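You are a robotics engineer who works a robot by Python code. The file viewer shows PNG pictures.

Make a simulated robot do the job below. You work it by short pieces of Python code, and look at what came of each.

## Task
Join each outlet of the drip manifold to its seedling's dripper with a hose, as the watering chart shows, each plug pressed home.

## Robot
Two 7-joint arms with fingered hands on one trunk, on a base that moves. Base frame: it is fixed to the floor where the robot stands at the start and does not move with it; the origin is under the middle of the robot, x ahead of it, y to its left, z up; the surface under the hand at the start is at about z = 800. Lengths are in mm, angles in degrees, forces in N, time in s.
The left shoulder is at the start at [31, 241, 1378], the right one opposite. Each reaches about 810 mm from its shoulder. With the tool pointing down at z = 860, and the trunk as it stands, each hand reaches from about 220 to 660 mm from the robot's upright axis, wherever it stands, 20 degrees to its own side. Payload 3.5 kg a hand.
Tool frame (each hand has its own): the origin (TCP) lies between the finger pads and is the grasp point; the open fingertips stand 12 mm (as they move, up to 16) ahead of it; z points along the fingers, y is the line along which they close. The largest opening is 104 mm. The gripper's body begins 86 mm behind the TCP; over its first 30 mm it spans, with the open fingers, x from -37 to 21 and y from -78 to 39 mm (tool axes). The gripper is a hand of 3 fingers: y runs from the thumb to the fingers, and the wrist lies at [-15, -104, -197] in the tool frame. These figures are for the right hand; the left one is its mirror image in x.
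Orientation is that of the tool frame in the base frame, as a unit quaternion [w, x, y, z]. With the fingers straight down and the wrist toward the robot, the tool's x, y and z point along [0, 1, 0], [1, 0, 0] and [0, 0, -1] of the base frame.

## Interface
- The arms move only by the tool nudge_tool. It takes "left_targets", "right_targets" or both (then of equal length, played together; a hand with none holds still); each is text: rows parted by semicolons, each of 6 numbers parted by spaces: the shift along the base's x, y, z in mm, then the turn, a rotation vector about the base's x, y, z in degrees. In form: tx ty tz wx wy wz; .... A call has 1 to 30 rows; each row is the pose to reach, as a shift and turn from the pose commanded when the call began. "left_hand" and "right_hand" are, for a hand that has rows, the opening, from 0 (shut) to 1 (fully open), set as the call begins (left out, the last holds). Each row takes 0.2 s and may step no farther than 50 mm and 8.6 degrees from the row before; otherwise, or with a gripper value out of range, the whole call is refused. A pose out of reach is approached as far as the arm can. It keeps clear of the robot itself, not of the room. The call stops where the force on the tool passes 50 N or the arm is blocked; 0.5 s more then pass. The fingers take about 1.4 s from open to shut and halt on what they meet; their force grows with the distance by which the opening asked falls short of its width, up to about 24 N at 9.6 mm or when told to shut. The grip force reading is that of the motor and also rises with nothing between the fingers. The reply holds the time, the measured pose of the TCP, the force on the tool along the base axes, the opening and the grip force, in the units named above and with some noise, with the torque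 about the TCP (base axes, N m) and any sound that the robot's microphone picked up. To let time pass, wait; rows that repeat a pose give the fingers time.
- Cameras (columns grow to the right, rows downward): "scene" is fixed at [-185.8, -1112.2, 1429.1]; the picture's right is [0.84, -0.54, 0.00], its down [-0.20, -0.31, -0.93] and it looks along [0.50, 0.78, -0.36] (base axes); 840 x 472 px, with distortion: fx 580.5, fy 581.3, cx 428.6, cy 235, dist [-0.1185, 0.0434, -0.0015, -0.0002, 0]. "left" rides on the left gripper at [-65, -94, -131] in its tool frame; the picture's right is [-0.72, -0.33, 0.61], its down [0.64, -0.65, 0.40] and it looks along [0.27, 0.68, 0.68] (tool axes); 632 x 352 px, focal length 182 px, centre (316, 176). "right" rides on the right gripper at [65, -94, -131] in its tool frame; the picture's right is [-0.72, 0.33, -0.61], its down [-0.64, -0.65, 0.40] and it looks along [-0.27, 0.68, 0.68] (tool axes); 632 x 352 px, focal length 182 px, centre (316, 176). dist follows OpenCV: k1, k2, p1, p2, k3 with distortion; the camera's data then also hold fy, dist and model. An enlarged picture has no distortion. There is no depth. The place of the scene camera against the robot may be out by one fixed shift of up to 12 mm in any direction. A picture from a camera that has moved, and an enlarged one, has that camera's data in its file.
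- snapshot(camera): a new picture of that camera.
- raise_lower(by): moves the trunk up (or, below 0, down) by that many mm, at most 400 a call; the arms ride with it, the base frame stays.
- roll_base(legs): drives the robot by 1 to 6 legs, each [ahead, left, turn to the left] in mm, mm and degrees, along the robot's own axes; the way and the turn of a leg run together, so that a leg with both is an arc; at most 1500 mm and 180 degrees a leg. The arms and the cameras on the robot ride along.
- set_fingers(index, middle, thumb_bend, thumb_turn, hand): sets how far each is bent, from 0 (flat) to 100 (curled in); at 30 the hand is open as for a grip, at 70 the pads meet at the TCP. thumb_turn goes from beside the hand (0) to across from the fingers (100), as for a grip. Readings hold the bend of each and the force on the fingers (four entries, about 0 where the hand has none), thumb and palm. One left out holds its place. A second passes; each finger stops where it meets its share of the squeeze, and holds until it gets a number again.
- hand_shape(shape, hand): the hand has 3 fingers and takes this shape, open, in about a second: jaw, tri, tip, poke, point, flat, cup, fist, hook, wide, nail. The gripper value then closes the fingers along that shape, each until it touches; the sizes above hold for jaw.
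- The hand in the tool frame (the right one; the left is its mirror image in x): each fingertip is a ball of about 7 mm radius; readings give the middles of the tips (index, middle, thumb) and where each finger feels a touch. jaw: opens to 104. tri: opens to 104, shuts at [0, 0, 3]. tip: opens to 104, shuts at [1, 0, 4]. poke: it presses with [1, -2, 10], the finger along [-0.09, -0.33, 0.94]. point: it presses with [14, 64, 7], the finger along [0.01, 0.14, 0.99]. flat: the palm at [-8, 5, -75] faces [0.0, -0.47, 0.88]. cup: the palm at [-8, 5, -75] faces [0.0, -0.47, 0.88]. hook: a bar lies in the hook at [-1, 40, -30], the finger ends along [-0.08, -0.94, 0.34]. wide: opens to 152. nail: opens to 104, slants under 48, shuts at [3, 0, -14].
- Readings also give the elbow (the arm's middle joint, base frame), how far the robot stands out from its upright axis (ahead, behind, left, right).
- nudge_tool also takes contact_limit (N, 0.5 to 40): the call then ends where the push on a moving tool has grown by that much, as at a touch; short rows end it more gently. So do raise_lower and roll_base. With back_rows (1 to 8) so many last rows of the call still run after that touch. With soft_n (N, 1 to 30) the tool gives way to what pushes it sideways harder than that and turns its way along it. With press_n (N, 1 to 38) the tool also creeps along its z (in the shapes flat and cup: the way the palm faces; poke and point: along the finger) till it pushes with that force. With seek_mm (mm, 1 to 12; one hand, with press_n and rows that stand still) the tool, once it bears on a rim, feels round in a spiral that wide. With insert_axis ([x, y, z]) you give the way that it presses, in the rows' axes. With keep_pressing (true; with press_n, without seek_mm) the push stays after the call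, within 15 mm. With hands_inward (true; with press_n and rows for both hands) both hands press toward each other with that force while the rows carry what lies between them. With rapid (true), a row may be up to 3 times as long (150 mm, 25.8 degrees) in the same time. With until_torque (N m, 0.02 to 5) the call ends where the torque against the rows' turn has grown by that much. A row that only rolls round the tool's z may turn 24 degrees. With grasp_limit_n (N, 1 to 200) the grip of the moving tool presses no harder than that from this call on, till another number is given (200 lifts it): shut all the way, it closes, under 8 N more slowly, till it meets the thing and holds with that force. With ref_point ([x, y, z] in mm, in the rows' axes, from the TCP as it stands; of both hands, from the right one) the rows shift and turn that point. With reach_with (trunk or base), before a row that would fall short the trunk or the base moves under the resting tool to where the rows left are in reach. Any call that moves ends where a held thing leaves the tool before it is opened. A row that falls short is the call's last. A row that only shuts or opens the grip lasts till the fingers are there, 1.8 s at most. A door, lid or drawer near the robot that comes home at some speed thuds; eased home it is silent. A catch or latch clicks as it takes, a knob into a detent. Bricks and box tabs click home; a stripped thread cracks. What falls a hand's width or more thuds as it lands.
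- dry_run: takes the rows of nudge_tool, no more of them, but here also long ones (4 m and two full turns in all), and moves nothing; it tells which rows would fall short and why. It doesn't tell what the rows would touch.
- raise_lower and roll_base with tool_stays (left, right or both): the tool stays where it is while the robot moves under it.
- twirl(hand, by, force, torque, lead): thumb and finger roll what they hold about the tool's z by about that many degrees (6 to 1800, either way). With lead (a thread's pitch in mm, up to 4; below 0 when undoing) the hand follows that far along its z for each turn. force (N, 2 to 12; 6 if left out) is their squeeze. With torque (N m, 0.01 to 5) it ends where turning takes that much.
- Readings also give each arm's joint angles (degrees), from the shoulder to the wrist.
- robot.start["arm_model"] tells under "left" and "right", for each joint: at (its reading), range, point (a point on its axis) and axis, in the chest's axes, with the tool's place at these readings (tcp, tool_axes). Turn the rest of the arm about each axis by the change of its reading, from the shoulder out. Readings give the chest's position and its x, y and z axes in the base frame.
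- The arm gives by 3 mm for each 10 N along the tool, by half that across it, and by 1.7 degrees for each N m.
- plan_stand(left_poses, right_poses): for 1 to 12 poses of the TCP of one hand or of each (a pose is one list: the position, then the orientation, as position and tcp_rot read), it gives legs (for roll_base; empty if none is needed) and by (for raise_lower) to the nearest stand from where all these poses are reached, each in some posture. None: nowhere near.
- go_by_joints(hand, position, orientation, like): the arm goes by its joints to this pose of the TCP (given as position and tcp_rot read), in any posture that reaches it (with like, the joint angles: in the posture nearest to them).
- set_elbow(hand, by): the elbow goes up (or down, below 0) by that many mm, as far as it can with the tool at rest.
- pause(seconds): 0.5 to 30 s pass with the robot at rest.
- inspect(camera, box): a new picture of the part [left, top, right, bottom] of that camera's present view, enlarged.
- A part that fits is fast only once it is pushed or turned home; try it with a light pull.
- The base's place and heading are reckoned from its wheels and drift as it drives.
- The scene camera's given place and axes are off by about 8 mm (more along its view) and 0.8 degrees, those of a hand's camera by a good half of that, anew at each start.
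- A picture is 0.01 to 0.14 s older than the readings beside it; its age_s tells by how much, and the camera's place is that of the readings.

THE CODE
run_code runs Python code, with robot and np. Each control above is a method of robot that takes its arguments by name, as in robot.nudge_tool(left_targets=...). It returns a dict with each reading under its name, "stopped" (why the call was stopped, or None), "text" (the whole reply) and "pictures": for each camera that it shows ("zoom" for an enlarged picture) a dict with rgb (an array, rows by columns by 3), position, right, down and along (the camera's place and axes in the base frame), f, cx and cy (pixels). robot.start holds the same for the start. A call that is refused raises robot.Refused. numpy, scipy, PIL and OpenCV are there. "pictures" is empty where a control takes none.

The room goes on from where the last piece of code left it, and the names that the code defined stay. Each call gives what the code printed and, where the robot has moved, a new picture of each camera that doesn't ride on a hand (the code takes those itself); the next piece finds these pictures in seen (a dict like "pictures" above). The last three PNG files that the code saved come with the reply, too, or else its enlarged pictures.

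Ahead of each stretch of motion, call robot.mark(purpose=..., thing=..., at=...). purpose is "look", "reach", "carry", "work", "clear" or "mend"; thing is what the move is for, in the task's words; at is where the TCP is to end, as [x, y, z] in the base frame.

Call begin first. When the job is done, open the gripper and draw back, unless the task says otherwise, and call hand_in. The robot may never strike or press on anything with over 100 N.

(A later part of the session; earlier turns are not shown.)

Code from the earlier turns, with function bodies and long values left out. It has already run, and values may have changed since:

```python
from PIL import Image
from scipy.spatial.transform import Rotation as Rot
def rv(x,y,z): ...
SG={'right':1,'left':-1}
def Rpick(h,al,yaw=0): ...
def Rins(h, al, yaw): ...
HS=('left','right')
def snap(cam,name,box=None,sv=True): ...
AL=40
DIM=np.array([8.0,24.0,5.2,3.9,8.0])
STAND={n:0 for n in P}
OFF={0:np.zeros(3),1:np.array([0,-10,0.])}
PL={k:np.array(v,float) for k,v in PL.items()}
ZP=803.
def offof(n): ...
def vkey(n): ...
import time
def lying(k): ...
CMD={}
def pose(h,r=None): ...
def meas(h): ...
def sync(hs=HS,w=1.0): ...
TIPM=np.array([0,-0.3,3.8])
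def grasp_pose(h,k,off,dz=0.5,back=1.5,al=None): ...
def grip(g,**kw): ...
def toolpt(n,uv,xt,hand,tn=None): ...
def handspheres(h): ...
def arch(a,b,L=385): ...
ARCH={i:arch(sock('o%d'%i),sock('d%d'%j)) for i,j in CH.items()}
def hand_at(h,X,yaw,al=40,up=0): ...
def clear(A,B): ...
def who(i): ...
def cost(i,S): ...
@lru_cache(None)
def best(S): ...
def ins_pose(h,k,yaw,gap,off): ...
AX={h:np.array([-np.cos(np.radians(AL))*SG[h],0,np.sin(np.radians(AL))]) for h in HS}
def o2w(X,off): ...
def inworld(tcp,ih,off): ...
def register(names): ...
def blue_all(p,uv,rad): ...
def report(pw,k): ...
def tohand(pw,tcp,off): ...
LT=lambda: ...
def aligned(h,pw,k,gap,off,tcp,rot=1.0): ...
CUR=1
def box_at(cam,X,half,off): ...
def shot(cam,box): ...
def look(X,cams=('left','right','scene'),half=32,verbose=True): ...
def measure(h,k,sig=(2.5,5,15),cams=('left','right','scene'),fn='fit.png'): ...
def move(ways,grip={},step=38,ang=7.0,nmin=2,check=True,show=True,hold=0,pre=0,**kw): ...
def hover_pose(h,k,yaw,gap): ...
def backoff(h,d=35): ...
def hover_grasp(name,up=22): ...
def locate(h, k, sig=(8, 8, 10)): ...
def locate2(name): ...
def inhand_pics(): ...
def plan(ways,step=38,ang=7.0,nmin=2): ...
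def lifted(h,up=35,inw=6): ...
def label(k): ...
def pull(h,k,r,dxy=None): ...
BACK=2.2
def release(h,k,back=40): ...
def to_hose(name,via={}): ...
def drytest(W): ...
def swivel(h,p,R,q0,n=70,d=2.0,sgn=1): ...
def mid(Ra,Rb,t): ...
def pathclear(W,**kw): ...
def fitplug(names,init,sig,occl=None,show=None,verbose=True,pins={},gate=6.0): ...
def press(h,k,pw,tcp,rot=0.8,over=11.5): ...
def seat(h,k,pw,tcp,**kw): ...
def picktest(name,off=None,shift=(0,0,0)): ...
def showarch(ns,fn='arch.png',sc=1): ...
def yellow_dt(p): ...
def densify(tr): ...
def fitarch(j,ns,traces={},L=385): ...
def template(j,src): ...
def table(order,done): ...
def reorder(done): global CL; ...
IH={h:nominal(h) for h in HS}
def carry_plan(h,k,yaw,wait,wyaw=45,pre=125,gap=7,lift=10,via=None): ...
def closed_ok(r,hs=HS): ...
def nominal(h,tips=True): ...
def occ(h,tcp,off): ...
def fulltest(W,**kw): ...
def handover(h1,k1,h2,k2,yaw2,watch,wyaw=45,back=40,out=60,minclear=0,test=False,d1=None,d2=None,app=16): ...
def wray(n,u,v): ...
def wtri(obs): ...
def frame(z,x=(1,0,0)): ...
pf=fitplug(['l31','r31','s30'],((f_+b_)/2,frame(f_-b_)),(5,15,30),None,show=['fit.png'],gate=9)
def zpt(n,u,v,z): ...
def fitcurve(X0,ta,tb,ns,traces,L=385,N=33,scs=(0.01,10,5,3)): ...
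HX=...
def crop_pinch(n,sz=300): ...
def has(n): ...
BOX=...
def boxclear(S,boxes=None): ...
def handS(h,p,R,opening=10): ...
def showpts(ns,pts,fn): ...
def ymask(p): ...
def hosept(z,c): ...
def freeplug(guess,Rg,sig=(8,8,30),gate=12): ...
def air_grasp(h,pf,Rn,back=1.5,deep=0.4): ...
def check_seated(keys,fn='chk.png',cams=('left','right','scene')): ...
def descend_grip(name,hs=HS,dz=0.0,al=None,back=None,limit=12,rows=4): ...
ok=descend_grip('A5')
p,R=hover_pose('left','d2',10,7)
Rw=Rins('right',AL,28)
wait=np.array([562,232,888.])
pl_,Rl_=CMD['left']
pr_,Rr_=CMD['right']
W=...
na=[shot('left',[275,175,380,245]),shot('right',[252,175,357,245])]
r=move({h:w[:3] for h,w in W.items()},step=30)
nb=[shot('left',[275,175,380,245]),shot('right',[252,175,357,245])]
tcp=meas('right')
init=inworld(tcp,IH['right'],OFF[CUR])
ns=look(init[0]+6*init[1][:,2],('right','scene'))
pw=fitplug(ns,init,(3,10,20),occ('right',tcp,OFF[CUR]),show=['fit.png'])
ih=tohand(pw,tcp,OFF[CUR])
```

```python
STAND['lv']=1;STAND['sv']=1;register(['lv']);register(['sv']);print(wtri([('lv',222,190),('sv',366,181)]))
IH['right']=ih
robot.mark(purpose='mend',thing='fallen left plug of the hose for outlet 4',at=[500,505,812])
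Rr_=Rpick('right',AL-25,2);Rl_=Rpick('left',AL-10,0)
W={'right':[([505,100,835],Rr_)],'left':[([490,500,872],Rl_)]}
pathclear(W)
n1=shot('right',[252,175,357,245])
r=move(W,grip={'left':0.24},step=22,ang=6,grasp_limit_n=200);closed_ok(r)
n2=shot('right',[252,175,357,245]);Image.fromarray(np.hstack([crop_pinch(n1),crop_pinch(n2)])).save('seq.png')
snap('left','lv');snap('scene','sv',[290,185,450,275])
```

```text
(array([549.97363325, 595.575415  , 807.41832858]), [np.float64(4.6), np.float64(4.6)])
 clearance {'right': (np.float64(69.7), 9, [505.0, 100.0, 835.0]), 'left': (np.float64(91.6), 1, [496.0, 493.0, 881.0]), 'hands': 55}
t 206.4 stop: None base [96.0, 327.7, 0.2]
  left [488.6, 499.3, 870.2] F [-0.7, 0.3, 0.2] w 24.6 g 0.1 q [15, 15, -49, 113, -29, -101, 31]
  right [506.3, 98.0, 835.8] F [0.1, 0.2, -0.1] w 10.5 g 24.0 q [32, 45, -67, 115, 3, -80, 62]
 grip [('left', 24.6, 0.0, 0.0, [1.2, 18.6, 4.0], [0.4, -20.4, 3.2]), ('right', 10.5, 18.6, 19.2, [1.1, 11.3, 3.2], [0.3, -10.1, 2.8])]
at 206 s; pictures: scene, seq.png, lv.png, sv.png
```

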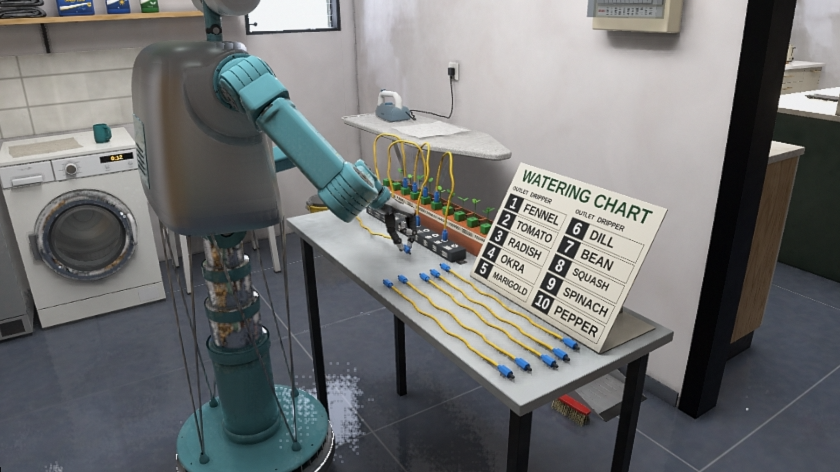

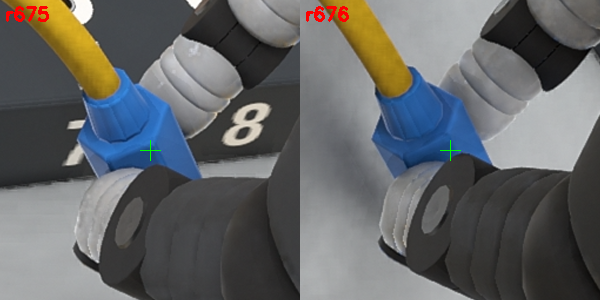

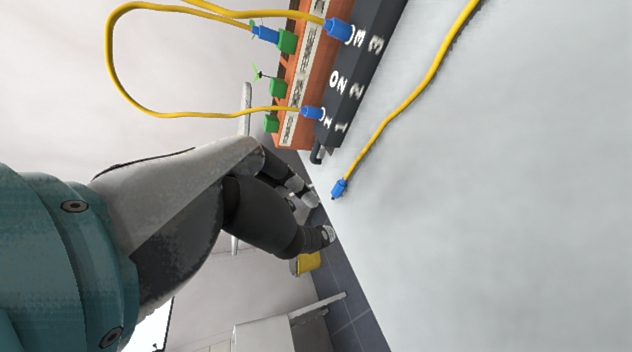

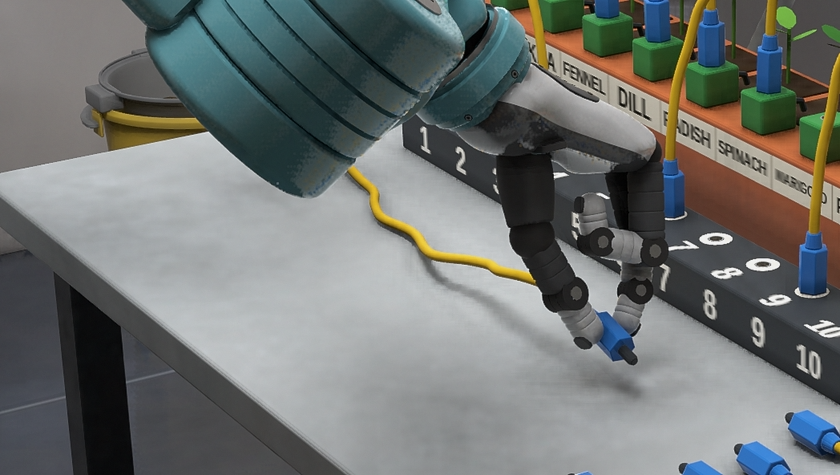

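```python
STAND['lv']=1
c=zpt('lv',338,189,ZP);t=zpt('lv',352,168,805);PL['A5l']=np.array([c[0],c[1],np.degrees(np.arctan2(c[1]-t[1],c[0]-t[0]))]);print(PL['A5l'])
Image.fromarray(locate('left','A5l')).save('loc0.png')
g=grasp_pose('left','A5l',OFF[CUR],back=BACK);bc=boxclear(handS('left',o2w(g[0],OFF[1])[0],g[1],24),BOX[:1]);print('box clearance',bc)
```

```text
[545.3        528.2         89.24615167]
 locate A5l [544.2 527.1  85.9] d [-1.1 -1.1 -3.4] cost 3.8
box clearance 4.434339667698229
at 206 s; pictures: loc0.png
```

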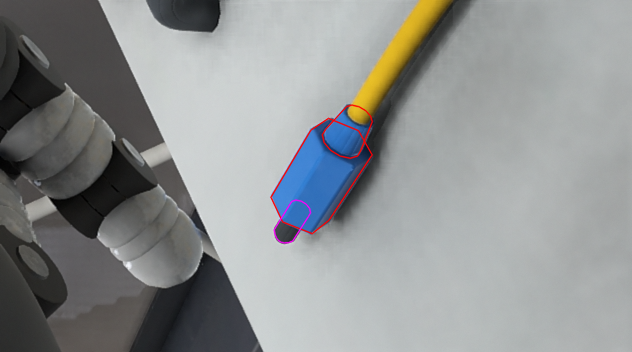

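```python
sync(w=0.5)
r=move({'left':[(g[0]+[-6,0,42],g[1]),(g[0]+[0,0,22],g[1])]},step=25,show=False)
Image.fromarray(locate('left','A5l')).save('loc0.png')
ok=descend_grip('A5',['left'],dz=-0.5);assert ok
n1=shot('left',[275,175,380,245])
r=move({'left':[lifted('left',12,2)]},step=8,show=False);closed_ok(r)
n2=shot('left',[275,175,380,245])
p,R=hover_pose('left','d2',10,7);pl_,Rl_=CMD['left'];pr_,Rr_=CMD['right']
robot.mark(purpose='carry',thing='hose plug to OKRA dripper',at=p.round().tolist())
r=move({'left':[(pl_+[-10,-18,28],mid(Rl_,R,0.2))],'right':[(pr_+[3,22,15],Rr_)]},step=14,ang=6,grasp_limit_n=200);closed_ok(r)
n3=shot('left',[275,175,380,245]);Image.fromarray(np.hstack([crop_pinch(n) for n in (n1,n2,n3)])).save('seq.png')
```

```text
locate A5l [543.5 525.6  85.7] d [-0.7 -1.4 -0.2] cost 3.2
 down [('left', [543.4, 515.6, 811.4], [-0.7, 0.6, 2.6], 0.8, 1.5)]
 grip [('left', 12.4, 13.9, 10.4, [-0.3, 12.9, 3.9], [0.9, -11.9, 3.0])]
 grip [('left', 11.5, 4.9, 5.0, [0.1, 12.8, 4.4], [-0.6, -13.2, 3.4]), ('right', 10.5, 18.9, 19.6, [1.1, 11.3, 3.2], [0.3, -10.1, 2.8])]
t 213.2 stop: None base [96.0, 327.7, 0.2]
  left [533.1, 495.3, 848.8] F [0.7, -0.4, -0.7] w 9.2 g 10.7 q [16, 12, -48, 101, -36, -92, 48]
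  right [511.5, 121.0, 850.9] F [0.0, 0.0, 0.4] w 10.4 g 10.5 q [33, 42, -66, 117, 3, -84, 61]
 grip [('left', 9.2, 9.8, 9.8, [-2.0, 11.8, 3.5], [0.4, -12.6, 3.0]), ('right', 10.4, 8.1, 8.5, [0.3, 12.1, 4.6], [0.0, -12.6, 3.1])]
at 213 s; pictures: scene, loc0.png, seq.png
```

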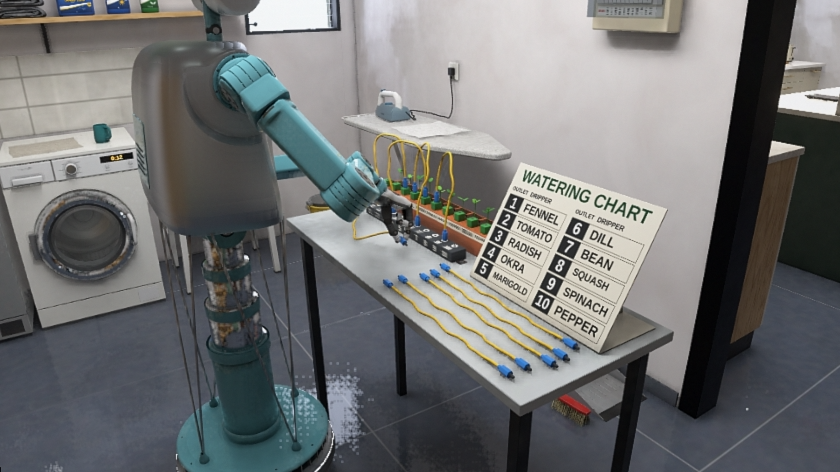

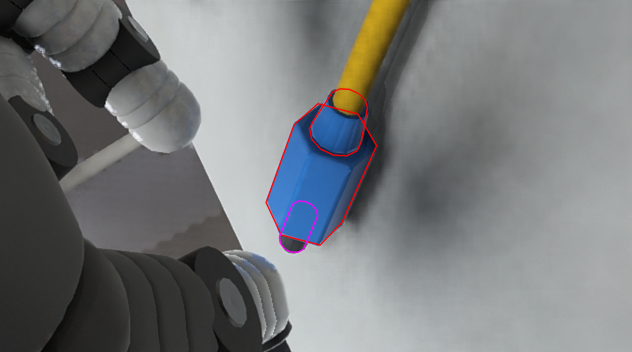

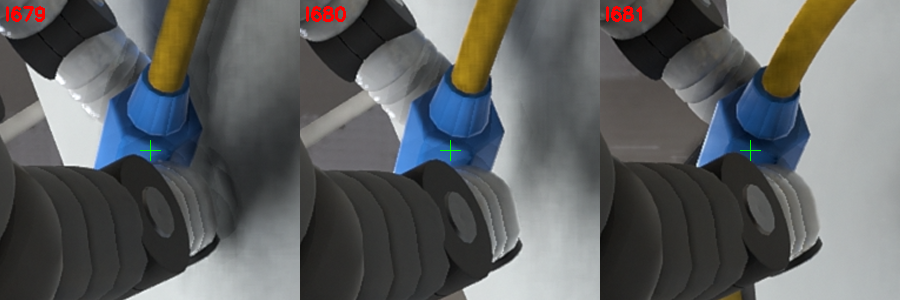

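```python
pl_,Rl_=CMD['left'];pr_,Rr_=CMD['right']
p,R=hover_pose('left','d2',10,7);Rw=Rins('right',AL,28);wait=np.array([562,232,888.])
W={'left':[(np.array([528,480,900.]),mid(Rl_,R,0.4))],'right':[(np.array([520,150,885.]),mid(Rr_,Rw,0.35))]}
r=move(W,grip={'left':0,'right':0},step=20,ang=6);closed_ok(r)
Image.fromarray(np.hstack([crop_pinch(shot('left',[275,175,380,245])),crop_pinch(shot('right',[252,175,357,245]))])).save('seq.png');snap('left','lv');snap('right','rv')
```

```text
t 214.7 stop: stopped in row 6 (left hand): the held thing left the tool; the commanded pose is now the measured one base [96.0, 327.7, 0.2]
  left [530.9, 485.9, 875.0] F [-0.2, 0.4, 0.4] w 0.0 g 5.3 q [12, 10, -44, 108, -40, -92, 60]
  right [515.9, 136.6, 870.2] F [0.4, 0.8, -0.9] w 10.4 g 10.9 q [30, 42, -62, 120, 0, -84, 74]
  ! stopped in row 6 (left hand): the held thing left the tool; the commanded pose is now the measured one
 grip [('left', 0.0, 0.0, 0.0, [-1.6, 7.5, 4.4], [-0.2, -5.7, 2.6]), ('right', 10.4, 8.1, 8.2, [0.3, 12.1, 4.6], [0.0, -12.6, 3.1])]
at 215 s; pictures: scene, seq.png, lv.png, rv.png
```

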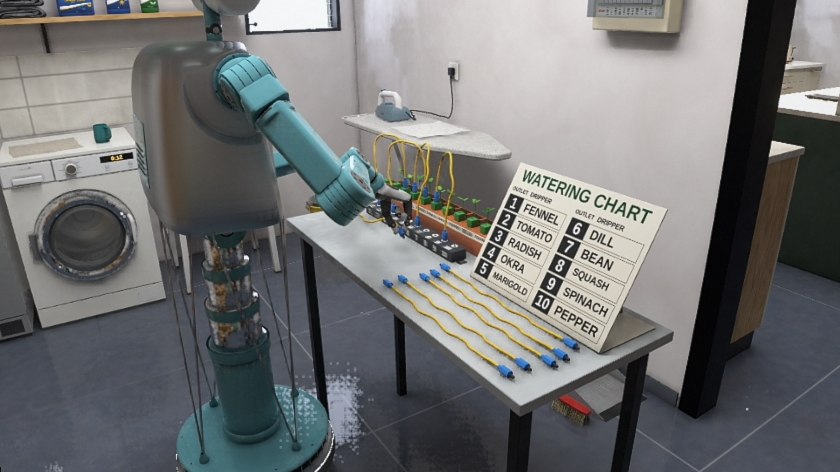

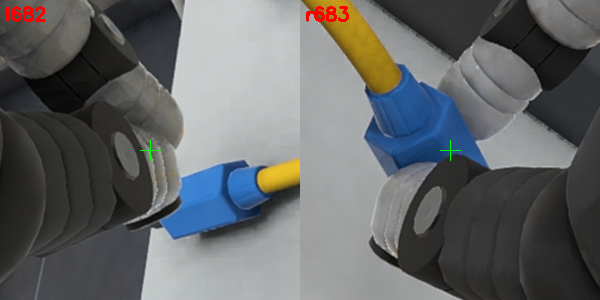

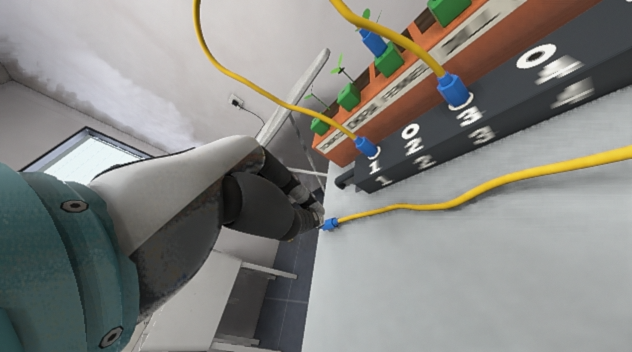

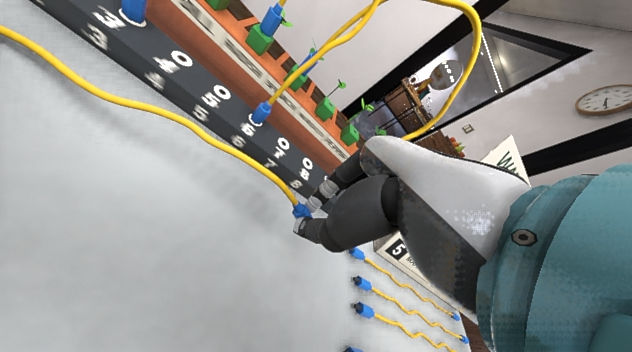

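```python
from scipy.optimize import minimize
NS=30
def rod(a,ta,b,tb,ell,T0,L=385.,lam=None,table=True):
    # a,b collar ends; ta tangent leaving a; tb tangent arriving at b (None: free hinge). EI=1, lengths in m
    ds=L/1000/NS;a=np.array(a)/1000;b=np.array(b)/1000;w=1/(ell/1000)**3;lam=np.zeros(3) if lam is None else lam;mu=4e5;zt=0.8048
    def f(x):
        U=x.reshape(NS,3);n=np.linalg.norm(U,axis=1)[:,None];T=U/n;X=a+np.cumsum(T,0)*ds;G=np.zeros_like(T)
        d=np.diff(T,axis=0);E=(d*d).sum()/(2*ds);G[1:]+=d/ds;G[:-1]-=d/ds
        E+=((T[0]-ta)**2).sum()/ds;G[0]+=2*(T[0]-ta)/ds
        if tb is not None: E+=((T[-1]-tb)**2).sum()/ds;G[-1]+=2*(T[-1]-tb)/ds
        F=np.zeros_like(X);E+=w*ds*X[:,2].sum();F[:,2]+=w*ds
        if table: pen=np.maximum(zt-X[:,2],0);E+=2e4*(pen**2).sum();F[:,2]-=4e4*pen
        e=X[-1]-b;E+=lam@e+0.5*mu*e@e;F[-1]+=lam+mu*e
        G+=np.cumsum(F[::-1],0)[::-1]*ds
        G=(G-T*(G*T).sum(1)[:,None])/n;return E+((n-1)**2).sum(),(G+2*(n-1)*T).ravel()
    x=T0.ravel()
    for it in range(3):
        x=minimize(f,x,jac=True,method='L-BFGS-B',options=dict(maxiter=300)).x;T=x.reshape(NS,3);T=T/np.linalg.norm(T,axis=1)[:,None];X=a+np.cumsum(T,0)*ds;lam=lam+mu*(X[-1]-b);x=T.ravel()
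    Ma=np.cross(ta,T[0])*2/ds;Mb=np.cross(T[-1],tb)*2/ds if tb is not None else 0*Ma
    return np.vstack([a,X])*1000,T,Ma,Mb,lam
def tang(X):
    s=np.r_[0,np.cumsum(np.linalg.norm(np.diff(X,axis=0),axis=1))];Y=np.stack([np.interp(np.linspace(0,s[-1],NS+1),s,X[:,i]) for i in range(3)],1);d=np.diff(Y,axis=0);return d/np.linalg.norm(d,axis=1)[:,None],Y
up=np.array([0,0,1.])
for ell in (100,115,130,150,175,220):
    o=[]
    for j in (1,9):
        T0,Y=tang(ARCH[j][:60,:3]);X,T,Ma,Mb,lam=rod(Y[0],up,Y[-1],-up,ell,T0);o.append((round(np.sqrt(((X-Y)[:,1:]**2).sum(1).mean()),1),round(np.linalg.norm(Ma),1),round(np.linalg.norm(Mb),1)))
    T0,Y=tang(HX[::-1]);X,T,Ma,Mb,lam=rod(Y[0],up,Y[-1],pf[1][:,2],ell,T0)
    print(ell,o,'drop',round(np.sqrt(((X-Y)**2).sum(1).mean()),1),round(np.linalg.norm(Mb),1),lam.round(0))
```

```text
100 [(np.float64(6.5), np.float64(13.6), np.float64(0.6)), (np.float64(3.5), np.float64(7.2), np.float64(1.8))] drop 9.6 2.0 [ -10.   -1. -252.]
115 [(np.float64(7.7), np.float64(12.3), np.float64(1.6)), (np.float64(3.6), np.float64(6.3), np.float64(1.6))] drop 6.7 1.7 [  -8.   13. -166.]
130 [(np.float64(8.7), np.float64(11.7), np.float64(2.0)), (np.float64(3.8), np.float64(5.8), np.float64(1.5))] drop 6.7 3.4 [  -8.   19. -115.]
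150 [(np.float64(9.2), np.float64(11.2), np.float64(2.3)), (np.float64(4.1), np.float64(5.4), np.float64(1.4))] drop 7.4 4.8 [ -9.  23. -74.]
175 [(np.float64(9.7), np.float64(10.9), np.float64(2.5)), (np.float64(4.2), np.float64(5.2), np.float64(1.4))] drop 8.0 5.7 [ -9.  26. -47.]
220 [(np.float64(10.0), np.float64(10.7), np.float64(2.6)), (np.float64(4.4), np.float64(5.0), np.float64(1.4))] drop 8.6 6.4 [ -9.  28. -23.]
at 215 s; pictures: none, as the robot has not moved
```

```python
ELL=115
def ends(h,p,R):
    a=R@AX[h];return p+R@TIPM+a*(2-DIM[1]/2-DIM[4]),a
def simpath(seq,T0=None,verbose=True,L=385.):
    # seq: list of {hand:(p,R)}
    out=[];lam=None
    for s in seq:
        a,aa=ends('right',*s['right']);b,ab=ends('left',*s['left'])
        if T0 is None:
            t=np.linspace(0,1,NS+1)[:,None];Y=a+(b-a)*t;Y[:,0]+=4*np.sin(t[:,0]*np.pi*4);T0=tang(Y)[0]
        X,T0,Ma,Mb,lam=rod(a,-aa,b,ab,ELL,T0+np.random.randn(NS,3)*2e-3,L=L,lam=lam)
        o=[]
        for h,M,ax in (('right',Ma,aa),('left',Mb,ab)):
            y=s[h][1][:,1];o+=[abs(M@y),abs(M@np.cross(y,ax))]
        out.append(o+[X[15,2]-(a[2]+b[2])/2,X[15,0]-(a[0]+b[0])/2,np.linalg.norm(a-b)])
    out=np.array(out)
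    if verbose:
        for nm,i in (('R close',0),('R lat',1),('L close',2),('L lat',3),('rise',4),('fwd',5)): print('  ',nm,np.round(out[:,i]).astype(int).tolist())
    return out,T0
def seq_of(start,Ws,step=20,ang=5):
    global CMD
    keep=dict(CMD);CMD=dict(start);seq=[dict(start)]
    try:
        for W in Ws:
            W={h:W.get(h,[CMD[h]]) for h in HS};rows=plan(W,step=step,ang=ang)
            seq+=[{'left':l,'right':r_} for l,r_ in zip(rows['left'],rows['right'])];CMD=dict(seq[-1])
    finally: CMD=keep
    return seq
A=lambda *x:np.array(x,float)
t0=time.time()
print('H1 (held)');s0={'left':(A(509,499,812),Rpick('left',40)),'right':(A(508,75,812),Rpick('right',40))}
L0=np.linalg.norm(ends('left',*s0['left'])[0]-ends('right',*s0['right'])[0]);print(L0)
simpath(seq_of(s0,[{'left':[(A(509,495,847),s0['left'][1]),(A(575,500,930),Rins('left',40,45))],'right':[(A(508,83,847),s0['right'][1]),(A(570,260,900),Rins('right',40,45))]}],30,8),L=L0+1.5)
print('last (failed)');R10=Rins('left',40,10);Ra=Rpick('left',40,-4);Rb=Rpick('right',15,2);Ra2=mid(Ra,R10,0.2)
s1={'left':(A(543,516,812),Ra),'right':(A(506,98,836),Rb)}
simpath(seq_of(s1,[{'left':[(A(543,514,824),Ra)]},{'left':[(A(533,495,849),Ra2)],'right':[(A(511,121,851),Rb)]},{'left':[(A(528,480,900),mid(Ra2,R10,0.4))],'right':[(A(520,150,885),mid(Rb,Rw,0.35))]}],20,8),L=L0+1.5)
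print(time.time()-t0)
```

```text
H1 (held)
392.5807299991784
   R close [2, 4, 7, 10, 14, 15, 11, 6, 3, 2, 2, 2, 2, 3, 3, 3, 3]
   R lat [2, 3, 3, 2, 1, 4, 8, 8, 7, 5, 4, 2, 1, 0, 1, 2, 3]
   L close [2, 4, 7, 10, 14, 15, 11, 6, 4, 3, 3, 4, 4, 4, 5, 5, 5]
   L lat [2, 3, 3, 2, 1, 4, 8, 8, 6, 5, 3, 1, 0, 2, 3, 4, 5]
   rise [-5, -13, -36, -50, -60, -52, -12, 37, 69, 87, 100, 108, 115, 121, 126, 129, 130]
   fwd [14, 21, 21, 23, 19, 47, 79, 83, 71, 58, 48, 38, 30, 21, 11, 3, 0]
last (failed)
   R close [15, 14, 13, 11, 11, 11, 11, 11, 11, 12, 5, 3, 2, 2, 2]
   R lat [2, 2, 1, 1, 5, 8, 10, 10, 11, 11, 11, 10, 9, 8, 7]
   L close [3, 4, 5, 7, 9, 10, 12, 12, 13, 15, 8, 6, 5, 5, 5]
   L lat [1, 1, 1, 2, 5, 7, 8, 9, 9, 7, 8, 7, 6, 5, 5]
   rise [-10, -15, -19, -24, -31, -39, -45, -48, -50, -58, 27, 54, 72, 81, 84]
   fwd [-3, -4, -5, -15, -36, -47, -53, -54, -52, -40, 91, 86, 79, 74, 72]
0.7378268241882324
at 215 s; pictures: none, as the robot has not moved
```

```python
from scipy.special import ellipe,ellipk
def fch(th): m=np.sin(np.radians(th)/2)**2;return 2*ellipe(m)/ellipk(m)-1
def arch_up(start,yaws,cend,head_end,zs=(0,0),ths=(10,22,38,55,72,90),lag=1.0,rollpow=1.6):
    # start poses at the table; ends upright with chord centre cend, heading head_end (deg from +y), returns waypoints
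    pin={h:start[h][0]+start[h][1]@TIPM for h in HS};v=pin['left']-pin['right'];c0=np.linalg.norm(v[:2]);h0=np.degrees(np.arctan2(-v[0],v[1]));m0=(pin['left']+pin['right'])/2
    W={h:[] for h in HS}
    for th in ths:
        u=th/90;s=u*u*(3-2*u)*u**0.5;hd=h0+(head_end-h0)*s;c=c0*(1-(1-fch(th))*(lag if th>40 else 1))
        m=m0+(np.array(cend,float)-m0)*s;m[2]=m0[2]+max(26*np.sin(np.radians(th))-2,2)+(cend[2]-m0[2]-24)*s
        for h,z in zip(HS,zs):
            a0=start[h][1]@AX[h];y0=np.degrees(np.arctan2(a0[0],-a0[1]) if h=='right' else np.arctan2(-a0[0],a0[1]))
            yh=hd+(y0-h0)*(1-min(1,u*2))
            roll=(-SG[h]*(90-yaws[h])-head_end)*u**rollpow
            Rp=Rpick(h,AL);ax=-(Rp@AX[h])
            R=rv(0,0,yh)@rv(SG[h]*th,0,0)@Rot.from_rotvec(ax*np.radians(roll)).as_matrix()@Rp
            W[h].append((m-SG[h]*c/2*np.array([-np.sin(np.radians(hd)),np.cos(np.radians(hd)),0])+[0,0,z*s]-R@TIPM,R))
    return W
s0={'left':(A(509,499,812),Rpick('left',40)),'right':(A(508,75,812),Rpick('right',40))}
for lag in (1.0,0.9):
    W=arch_up(s0,{'left':25,'right':35},(550,400,890),0,lag=lag);print(lag,[(l[0].round().tolist(),r_[0].round().tolist()) for l,r_ in zip(W['left'],W['right'])][-1],np.degrees(Rot.from_matrix(W['left'][-1][1]@Rins('left',40,25).T).magnitude()))
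    simpath(seq_of(s0,[W],25,7),L=L0+1.5)
STAND['lv']=1;c=zpt('lv',330,225,ZP);t=zpt('lv',360,215,805);PL['A5l']=np.array([c[0],c[1],np.degrees(np.arctan2(c[1]-t[1],c[0]-t[0]))]);print(PL['A5l'])
tcp=meas('right');init=inworld(tcp,IH['right'],OFF[CUR]);ns=look(init[0]+6*init[1][:,2],('right','scene'))
pw=fitplug(ns,init,(3,10,20),occ('right',tcp,OFF[CUR]),show=['fit.png']);ih=tohand(pw,tcp,OFF[CUR]);print(ih[0].round(1),ih[1][:,2].round(3),np.degrees(Rot.from_matrix(nominal('right')[1].T@ih[1]).as_rotvec()).round(1))
```

```text
1.0 ([547.0, 499.0, 892.0], [548.0, 300.0, 892.0]) 1.823284255811076e-14
   R close [2, 3, 5, 7, 10, 12, 2, 1, 1, 1, 1, 1, 1, 1, 1, 1, 1, 1, 0, 0]
   R lat [2, 2, 2, 2, 3, 3, 4, 0, 0, 0, 0, 0, 0, 0, 1, 1, 0, 0, 1, 1]
   L close [2, 3, 5, 7, 10, 12, 3, 1, 1, 1, 1, 1, 1, 1, 1, 1, 1, 1, 0, 0]
   L lat [2, 2, 2, 2, 3, 3, 3, 0, 0, 0, 0, 0, 0, 0, 1, 1, 1, 1, 1, 1]
   rise [-5, -5, -9, -14, -20, -27, 55, 75, 84, 93, 101, 109, 116, 123, 128, 132, 137, 141, 144, 145]
   fwd [14, 15, 18, 21, 27, 31, 31, 1, 3, 3, 1, 1, 3, 2, 0, 3, 3, 3, 1, 0]
0.9 ([547.0, 511.0, 892.0], [548.0, 288.0, 892.0]) 1.823284255811076e-14
   R close [2, 3, 5, 7, 10, 12, 2, 1, 1, 2, 2, 2, 2, 2, 2, 2, 2, 2, 2, 2]
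   R lat [2, 2, 2, 2, 3, 3, 4, 0, 0, 0, 1, 1, 1, 1, 2, 2, 2, 2, 2, 3]
   L close [2, 3, 5, 7, 10, 12, 3, 1, 1, 2, 2, 2, 2, 2, 2, 2, 2, 2, 1, 1]
   L lat [2, 2, 2, 2, 3, 3, 4, 0, 0, 0, 1, 1, 1, 2, 2, 2, 2, 3, 3, 3]
   rise [-5, -5, -9, -14, -20, -27, 55, 75, 82, 89, 95, 102, 108, 115, 120, 125, 129, 134, 136, 137]
   fwd [14, 15, 18, 21, 27, 31, 32, 2, 2, 3, 1, 1, 2, 2, 0, 2, 3, 3, 1, 0]
[562.         553.4         92.61741336]
 reg right [0.7, 0.3, 0.2, -0.1, 0.2, 0.1] 7 0.13
 reg scene [-0.0, -0.2, 0.7, -0.0, -0.0, 0.0] 4 0.18
 fit d [-1.5 -1.4 -2.5 -6.3 -5.3 -2.8] sd [0.2 0.2 0.2 1.4 1.  1.6] cost 11.8 [('r684', 90), ('s690', 90)]
[-1.6 -1.1  7.6] [-0.875 -0.01   0.485] [-11.   -0.9  -3.6]
at 215 s; pictures: fit.png
```

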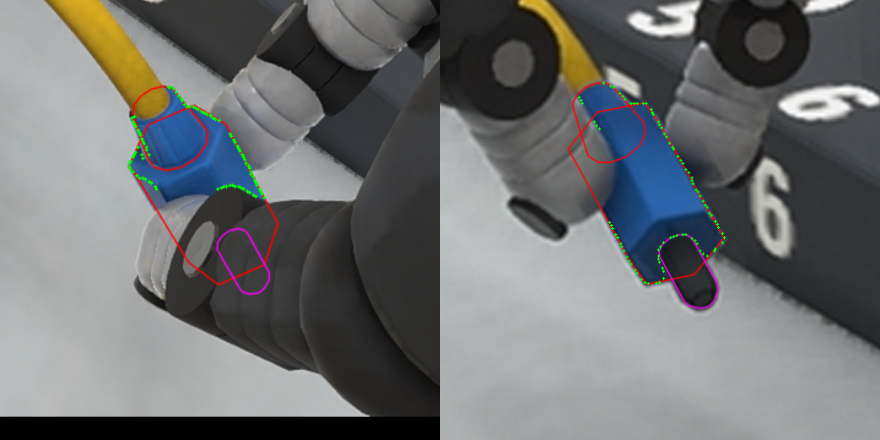

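```python
def carry_knots(start,K,yaws,cend,head_end,zs=(0,0)):
    # K rows: (thetaR, thetaL, bow yaw, chord fraction, progress s, roll fraction)
    pin={h:start[h][0]+start[h][1]@TIPM for h in HS};v=pin['left']-pin['right'];c0=np.linalg.norm(v[:2]);h0=np.degrees(np.arctan2(-v[0],v[1]));m0=(pin['left']+pin['right'])/2
    W={h:[] for h in HS}
    for thR,thL,bow,cf,s,rf in K:
        hd=h0+(head_end-h0)*s;m=m0+(np.array(cend,float)-m0)*s
        for h,z,th in zip(HS,zs,(thL,thR)):
            a0=start[h][1]@AX[h];y0=np.degrees(np.arctan2(a0[0],-a0[1]) if h=='right' else np.arctan2(-a0[0],a0[1]))
            yh=hd+(y0-h0)*max(0,1-max(thR,thL)/40)-SG[h]*bow
            roll=(-SG[h]*(90-yaws[h])-head_end+SG[h]*K[-1][2])*rf
            Rp=Rpick(h,AL);ax=-(Rp@AX[h]);R=rv(0,0,yh)@rv(SG[h]*th,0,0)@Rot.from_rotvec(ax*np.radians(roll)).as_matrix()@Rp
            q=m-SG[h]*c0*cf/2*np.array([-np.sin(np.radians(hd)),np.cos(np.radians(hd)),0])
            q[2]=m0[2]+max(25*np.sin(np.radians(th))+3*np.cos(np.radians(th))-5,2.0)+(cend[2]+z-m0[2]-20)*s
            W[h].append((q-R@TIPM,R))
    return W
def score(K,v=False):
    W=carry_knots(s0,K,{'left':25,'right':35},(550,400,890),0);o=[]
    for ell,dl in ((105,3),(130,0.5)):
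        global ELL;ELL=ell;out,_=simpath(seq_of(s0,[W],14,4),L=L0+dl,verbose=v and ell==105);o.append(out[:,:4].max(0).round(1).tolist())
    ELL=115;return o
tail=[(70,70,20,0.655,0.5,0.55),(90,90,20,0.46,1,1)]
V={'lead slack':[(10,10,0,.985,0,0),(20,20,0,.945,0,0),(38,38,0,.86,.03,.1)]+tail,
   'more slack':[(8,8,0,.975,0,0),(16,16,0,.93,0,0),(38,38,0,.84,.03,.1)]+tail,
   'bow':[(4,4,15,.98,0,0),(12,12,28,.925,0,0),(36,36,30,.82,.03,.1)]+tail,
   'bow2':[(7,7,12,.982,0,0),(18,18,22,.935,0,0),(40,40,24,.83,.03,.1)]+tail,
   'right first':[(15,0,0,.985,0,0),(28,8,0,.945,0,0),(42,36,0,.86,.03,.1)]+tail,
   'right first+bow':[(14,0,10,.982,0,0),(26,10,18,.935,0,0),(42,36,22,.83,.03,.1)]+tail}
for k,K in V.items(): print(k,score(K))
score(V['bow'],True);score(V['lead slack'],True)
```

```text
lead slack [[13.3, 11.2, 13.5, 11.1], [7.6, 6.3, 7.6, 6.3]]
more slack [[13.1, 12.3, 13.2, 12.1], [7.4, 9.0, 7.4, 8.9]]
bow [[14.0, 11.6, 14.0, 11.1], [7.2, 4.2, 7.3, 4.1]]
bow2 [[13.8, 6.7, 13.8, 6.4], [7.3, 4.1, 7.3, 4.1]]
right first [[12.5, 11.3, 14.0, 9.9], [6.3, 7.0, 6.8, 6.1]]
right first+bow [[10.6, 15.9, 16.2, 8.5], [8.5, 4.9, 5.7, 4.8]]
   R close [3, 3, 3, 4, 4, 5, 5, 6, 6, 6, 6, 7, 7, 7, 14, 14, 13, 12, 12, 11, 10, 9, 8, 7, 6, 5, 4, 4, 4, 3, 3, 2, 2, 1, 0, 0]
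   R lat [3, 3, 3, 4, 4, 4, 4, 5, 6, 6, 7, 9, 10, 12, 4, 5, 6, 6, 6, 6, 6, 6, 5, 5, 4, 3, 2, 2, 2, 1, 1, 1, 0, 0, 0, 0]
   L close [3, 3, 3, 4, 4, 5, 5, 6, 6, 6, 6, 7, 7, 8, 14, 14, 13, 12, 12, 11, 10, 9, 8, 7, 6, 5, 4, 4, 4, 3, 3, 2, 2, 1, 0, 0]
   L lat [3, 3, 3, 4, 4, 4, 4, 5, 5, 6, 7, 9, 10, 11, 4, 5, 5, 6, 6, 6, 6, 5, 5, 4, 4, 3, 2, 2, 1, 1, 1, 0, 0, 0, 0, 0]
   rise [-5, -5, -5, -6, -7, -8, -9, -10, -11, -12, -13, -16, -18, -21, -19, -10, 0, 11, 23, 36, 48, 61, 74, 86, 97, 108, 116, 120, 124, 128, 132, 136, 139, 142, 144, 145]
   fwd [-21, -21, -22, -23, -25, -26, -27, -31, -35, -38, -43, -49, -54, -58, 86, 92, 95, 97, 98, 97, 95, 91, 86, 78, 69, 58, 46, 42, 38, 34, 29, 23, 17, 9, 2, 0]
   R close [3, 3, 5, 6, 7, 8, 9, 10, 11, 12, 12, 8, 2, 4, 4, 3, 3, 4, 4, 4, 4, 4, 4, 4, 4, 4, 4, 4, 3, 3, 2, 2, 1, 0, 0]
   R lat [3, 3, 3, 4, 5, 6, 7, 8, 9, 10, 11, 12, 9, 9, 8, 7, 7, 6, 6, 5, 5, 4, 4, 3, 3, 2, 2, 2, 1, 1, 1, 0, 0, 0, 0]
   L close [3, 3, 5, 6, 7, 8, 9, 10, 11, 12, 12, 8, 1, 4, 4, 4, 4, 4, 4, 4, 4, 4, 4, 4, 4, 4, 4, 4, 3, 3, 2, 2, 1, 0, 0]
   L lat [3, 3, 3, 4, 5, 6, 7, 8, 9, 10, 11, 12, 9, 9, 8, 7, 7, 6, 6, 5, 5, 4, 4, 3, 3, 2, 2, 1, 1, 0, 0, 0, 0, 0, 0]
   rise [-5, -5, -7, -9, -11, -14, -17, -19, -22, -24, -26, 8, 61, 59, 68, 75, 81, 85, 90, 94, 98, 101, 105, 109, 112, 116, 120, 124, 128, 132, 136, 139, 142, 144, 145]
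   fwd [-21, -22, -25, -30, -36, -43, -51, -56, -61, -65, -68, -80, -65, 71, 67, 65, 63, 61, 60, 58, 57, 55, 53, 51, 49, 46, 42, 38, 34, 29, 23, 17, 9, 3, 0]
at 215 s; pictures: none, as the robot has not moved
```

```python
tail=[(70,70,5,0.655,0.5,0.55),(90,90,5,0.46,1,1)]
V={}
for tR,c1,tL2,c2,tR2 in [(30,.97,5,.92,48),(35,.96,10,.89,55),(25,.975,0,.93,45),(40,.96,0,.88,60),(45,.965,15,.88,60),(30,.96,15,.90,42)]:
    V[(tR,c1,tL2,c2,tR2)]=[(tR*.5,0,0,1-(1-c1)*.3,0,0),(tR,0,0,c1,0,0),(tR2,tL2,0,c2,0,0),(55,45,0,.80,.05,.1)]+tail
for k,K in V.items(): print(k,score(K))
score(V[(35,.96,10,.89,55)],True)
```

```text
(30, 0.97, 5, 0.92, 48) [[11.7, 10.8, 12.6, 8.9], [6.6, 2.8, 5.2, 2.3]]
(35, 0.96, 10, 0.89, 55) [[11.7, 10.5, 11.3, 8.4], [6.5, 2.4, 4.6, 2.2]]
(25, 0.975, 0, 0.93, 45) [[10.8, 11.8, 12.5, 10.0], [6.2, 3.4, 4.3, 2.9]]
(40, 0.96, 0, 0.88, 60) [[11.3, 10.9, 10.9, 8.7], [9.4, 1.8, 3.7, 1.8]]
(45, 0.965, 15, 0.88, 60) [[17.1, 9.3, 10.5, 7.8], [16.6, 1.3, 2.9, 1.3]]
(30, 0.96, 15, 0.9, 42) [[11.2, 11.7, 13.1, 9.8], [6.2, 5.3, 5.2, 5.0]]
   R close [3, 3, 5, 6, 7, 8, 9, 9, 10, 10, 10, 11, 11, 11, 11, 11, 12, 12, 10, 8, 6, 4, 2, 1, 0, 0, 0, 1, 1, 1, 1, 1, 2, 2, 2, 2, 1, 1, 2, 2, 2, 2, 2, 1, 1, 1, 0, 0]
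   R lat [3, 3, 3, 3, 3, 4, 4, 4, 4, 4, 5, 5, 6, 7, 7, 8, 8, 9, 10, 10, 10, 9, 7, 3, 1, 0, 0, 1, 2, 2, 2, 2, 2, 2, 1, 1, 1, 1, 1, 1, 1, 0, 0, 0, 0, 0, 0, 0]
   L close [3, 3, 3, 3, 3, 3, 3, 3, 3, 3, 4, 4, 5, 6, 8, 9, 10, 11, 11, 10, 8, 6, 3, 0, 0, 0, 0, 0, 1, 1, 1, 1, 1, 2, 2, 2, 2, 1, 2, 2, 2, 2, 2, 1, 1, 1, 0, 0]
   L lat [3, 3, 3, 3, 3, 3, 3, 4, 4, 4, 4, 4, 4, 5, 5, 5, 5, 6, 7, 8, 8, 8, 7, 3, 1, 0, 0, 1, 2, 2, 2, 2, 2, 1, 1, 1, 1, 1, 0, 0, 0, 0, 0, 0, 0, 0, 0, 0]
   rise [-5, -5, -6, -8, -9, -10, -11, -12, -12, -11, -11, -10, -9, -8, -7, -7, -6, -8, -1, 12, 28, 48, 71, 92, 99, 102, 104, 105, 106, 108, 109, 112, 114, 116, 118, 121, 123, 126, 128, 130, 132, 134, 136, 139, 141, 143, 145, 145]
   fwd [21, 21, 22, 24, 26, 27, 28, 29, 30, 31, 32, 33, 36, 40, 44, 46, 48, 52, 60, 66, 69, 67, 55, 26, 7, 2, 2, 10, 15, 18, 20, 20, 21, 20, 19, 17, 15, 14, 15, 15, 16, 15, 13, 11, 8, 5, 1, 0]
at 215 s; pictures: none, as the robot has not moved
```

```python
s=snap('scene','sc');l=snap('left','l');r_=snap('right','r')
```

```text
at 215 s; pictures: sc.png, l.png, r.png
```

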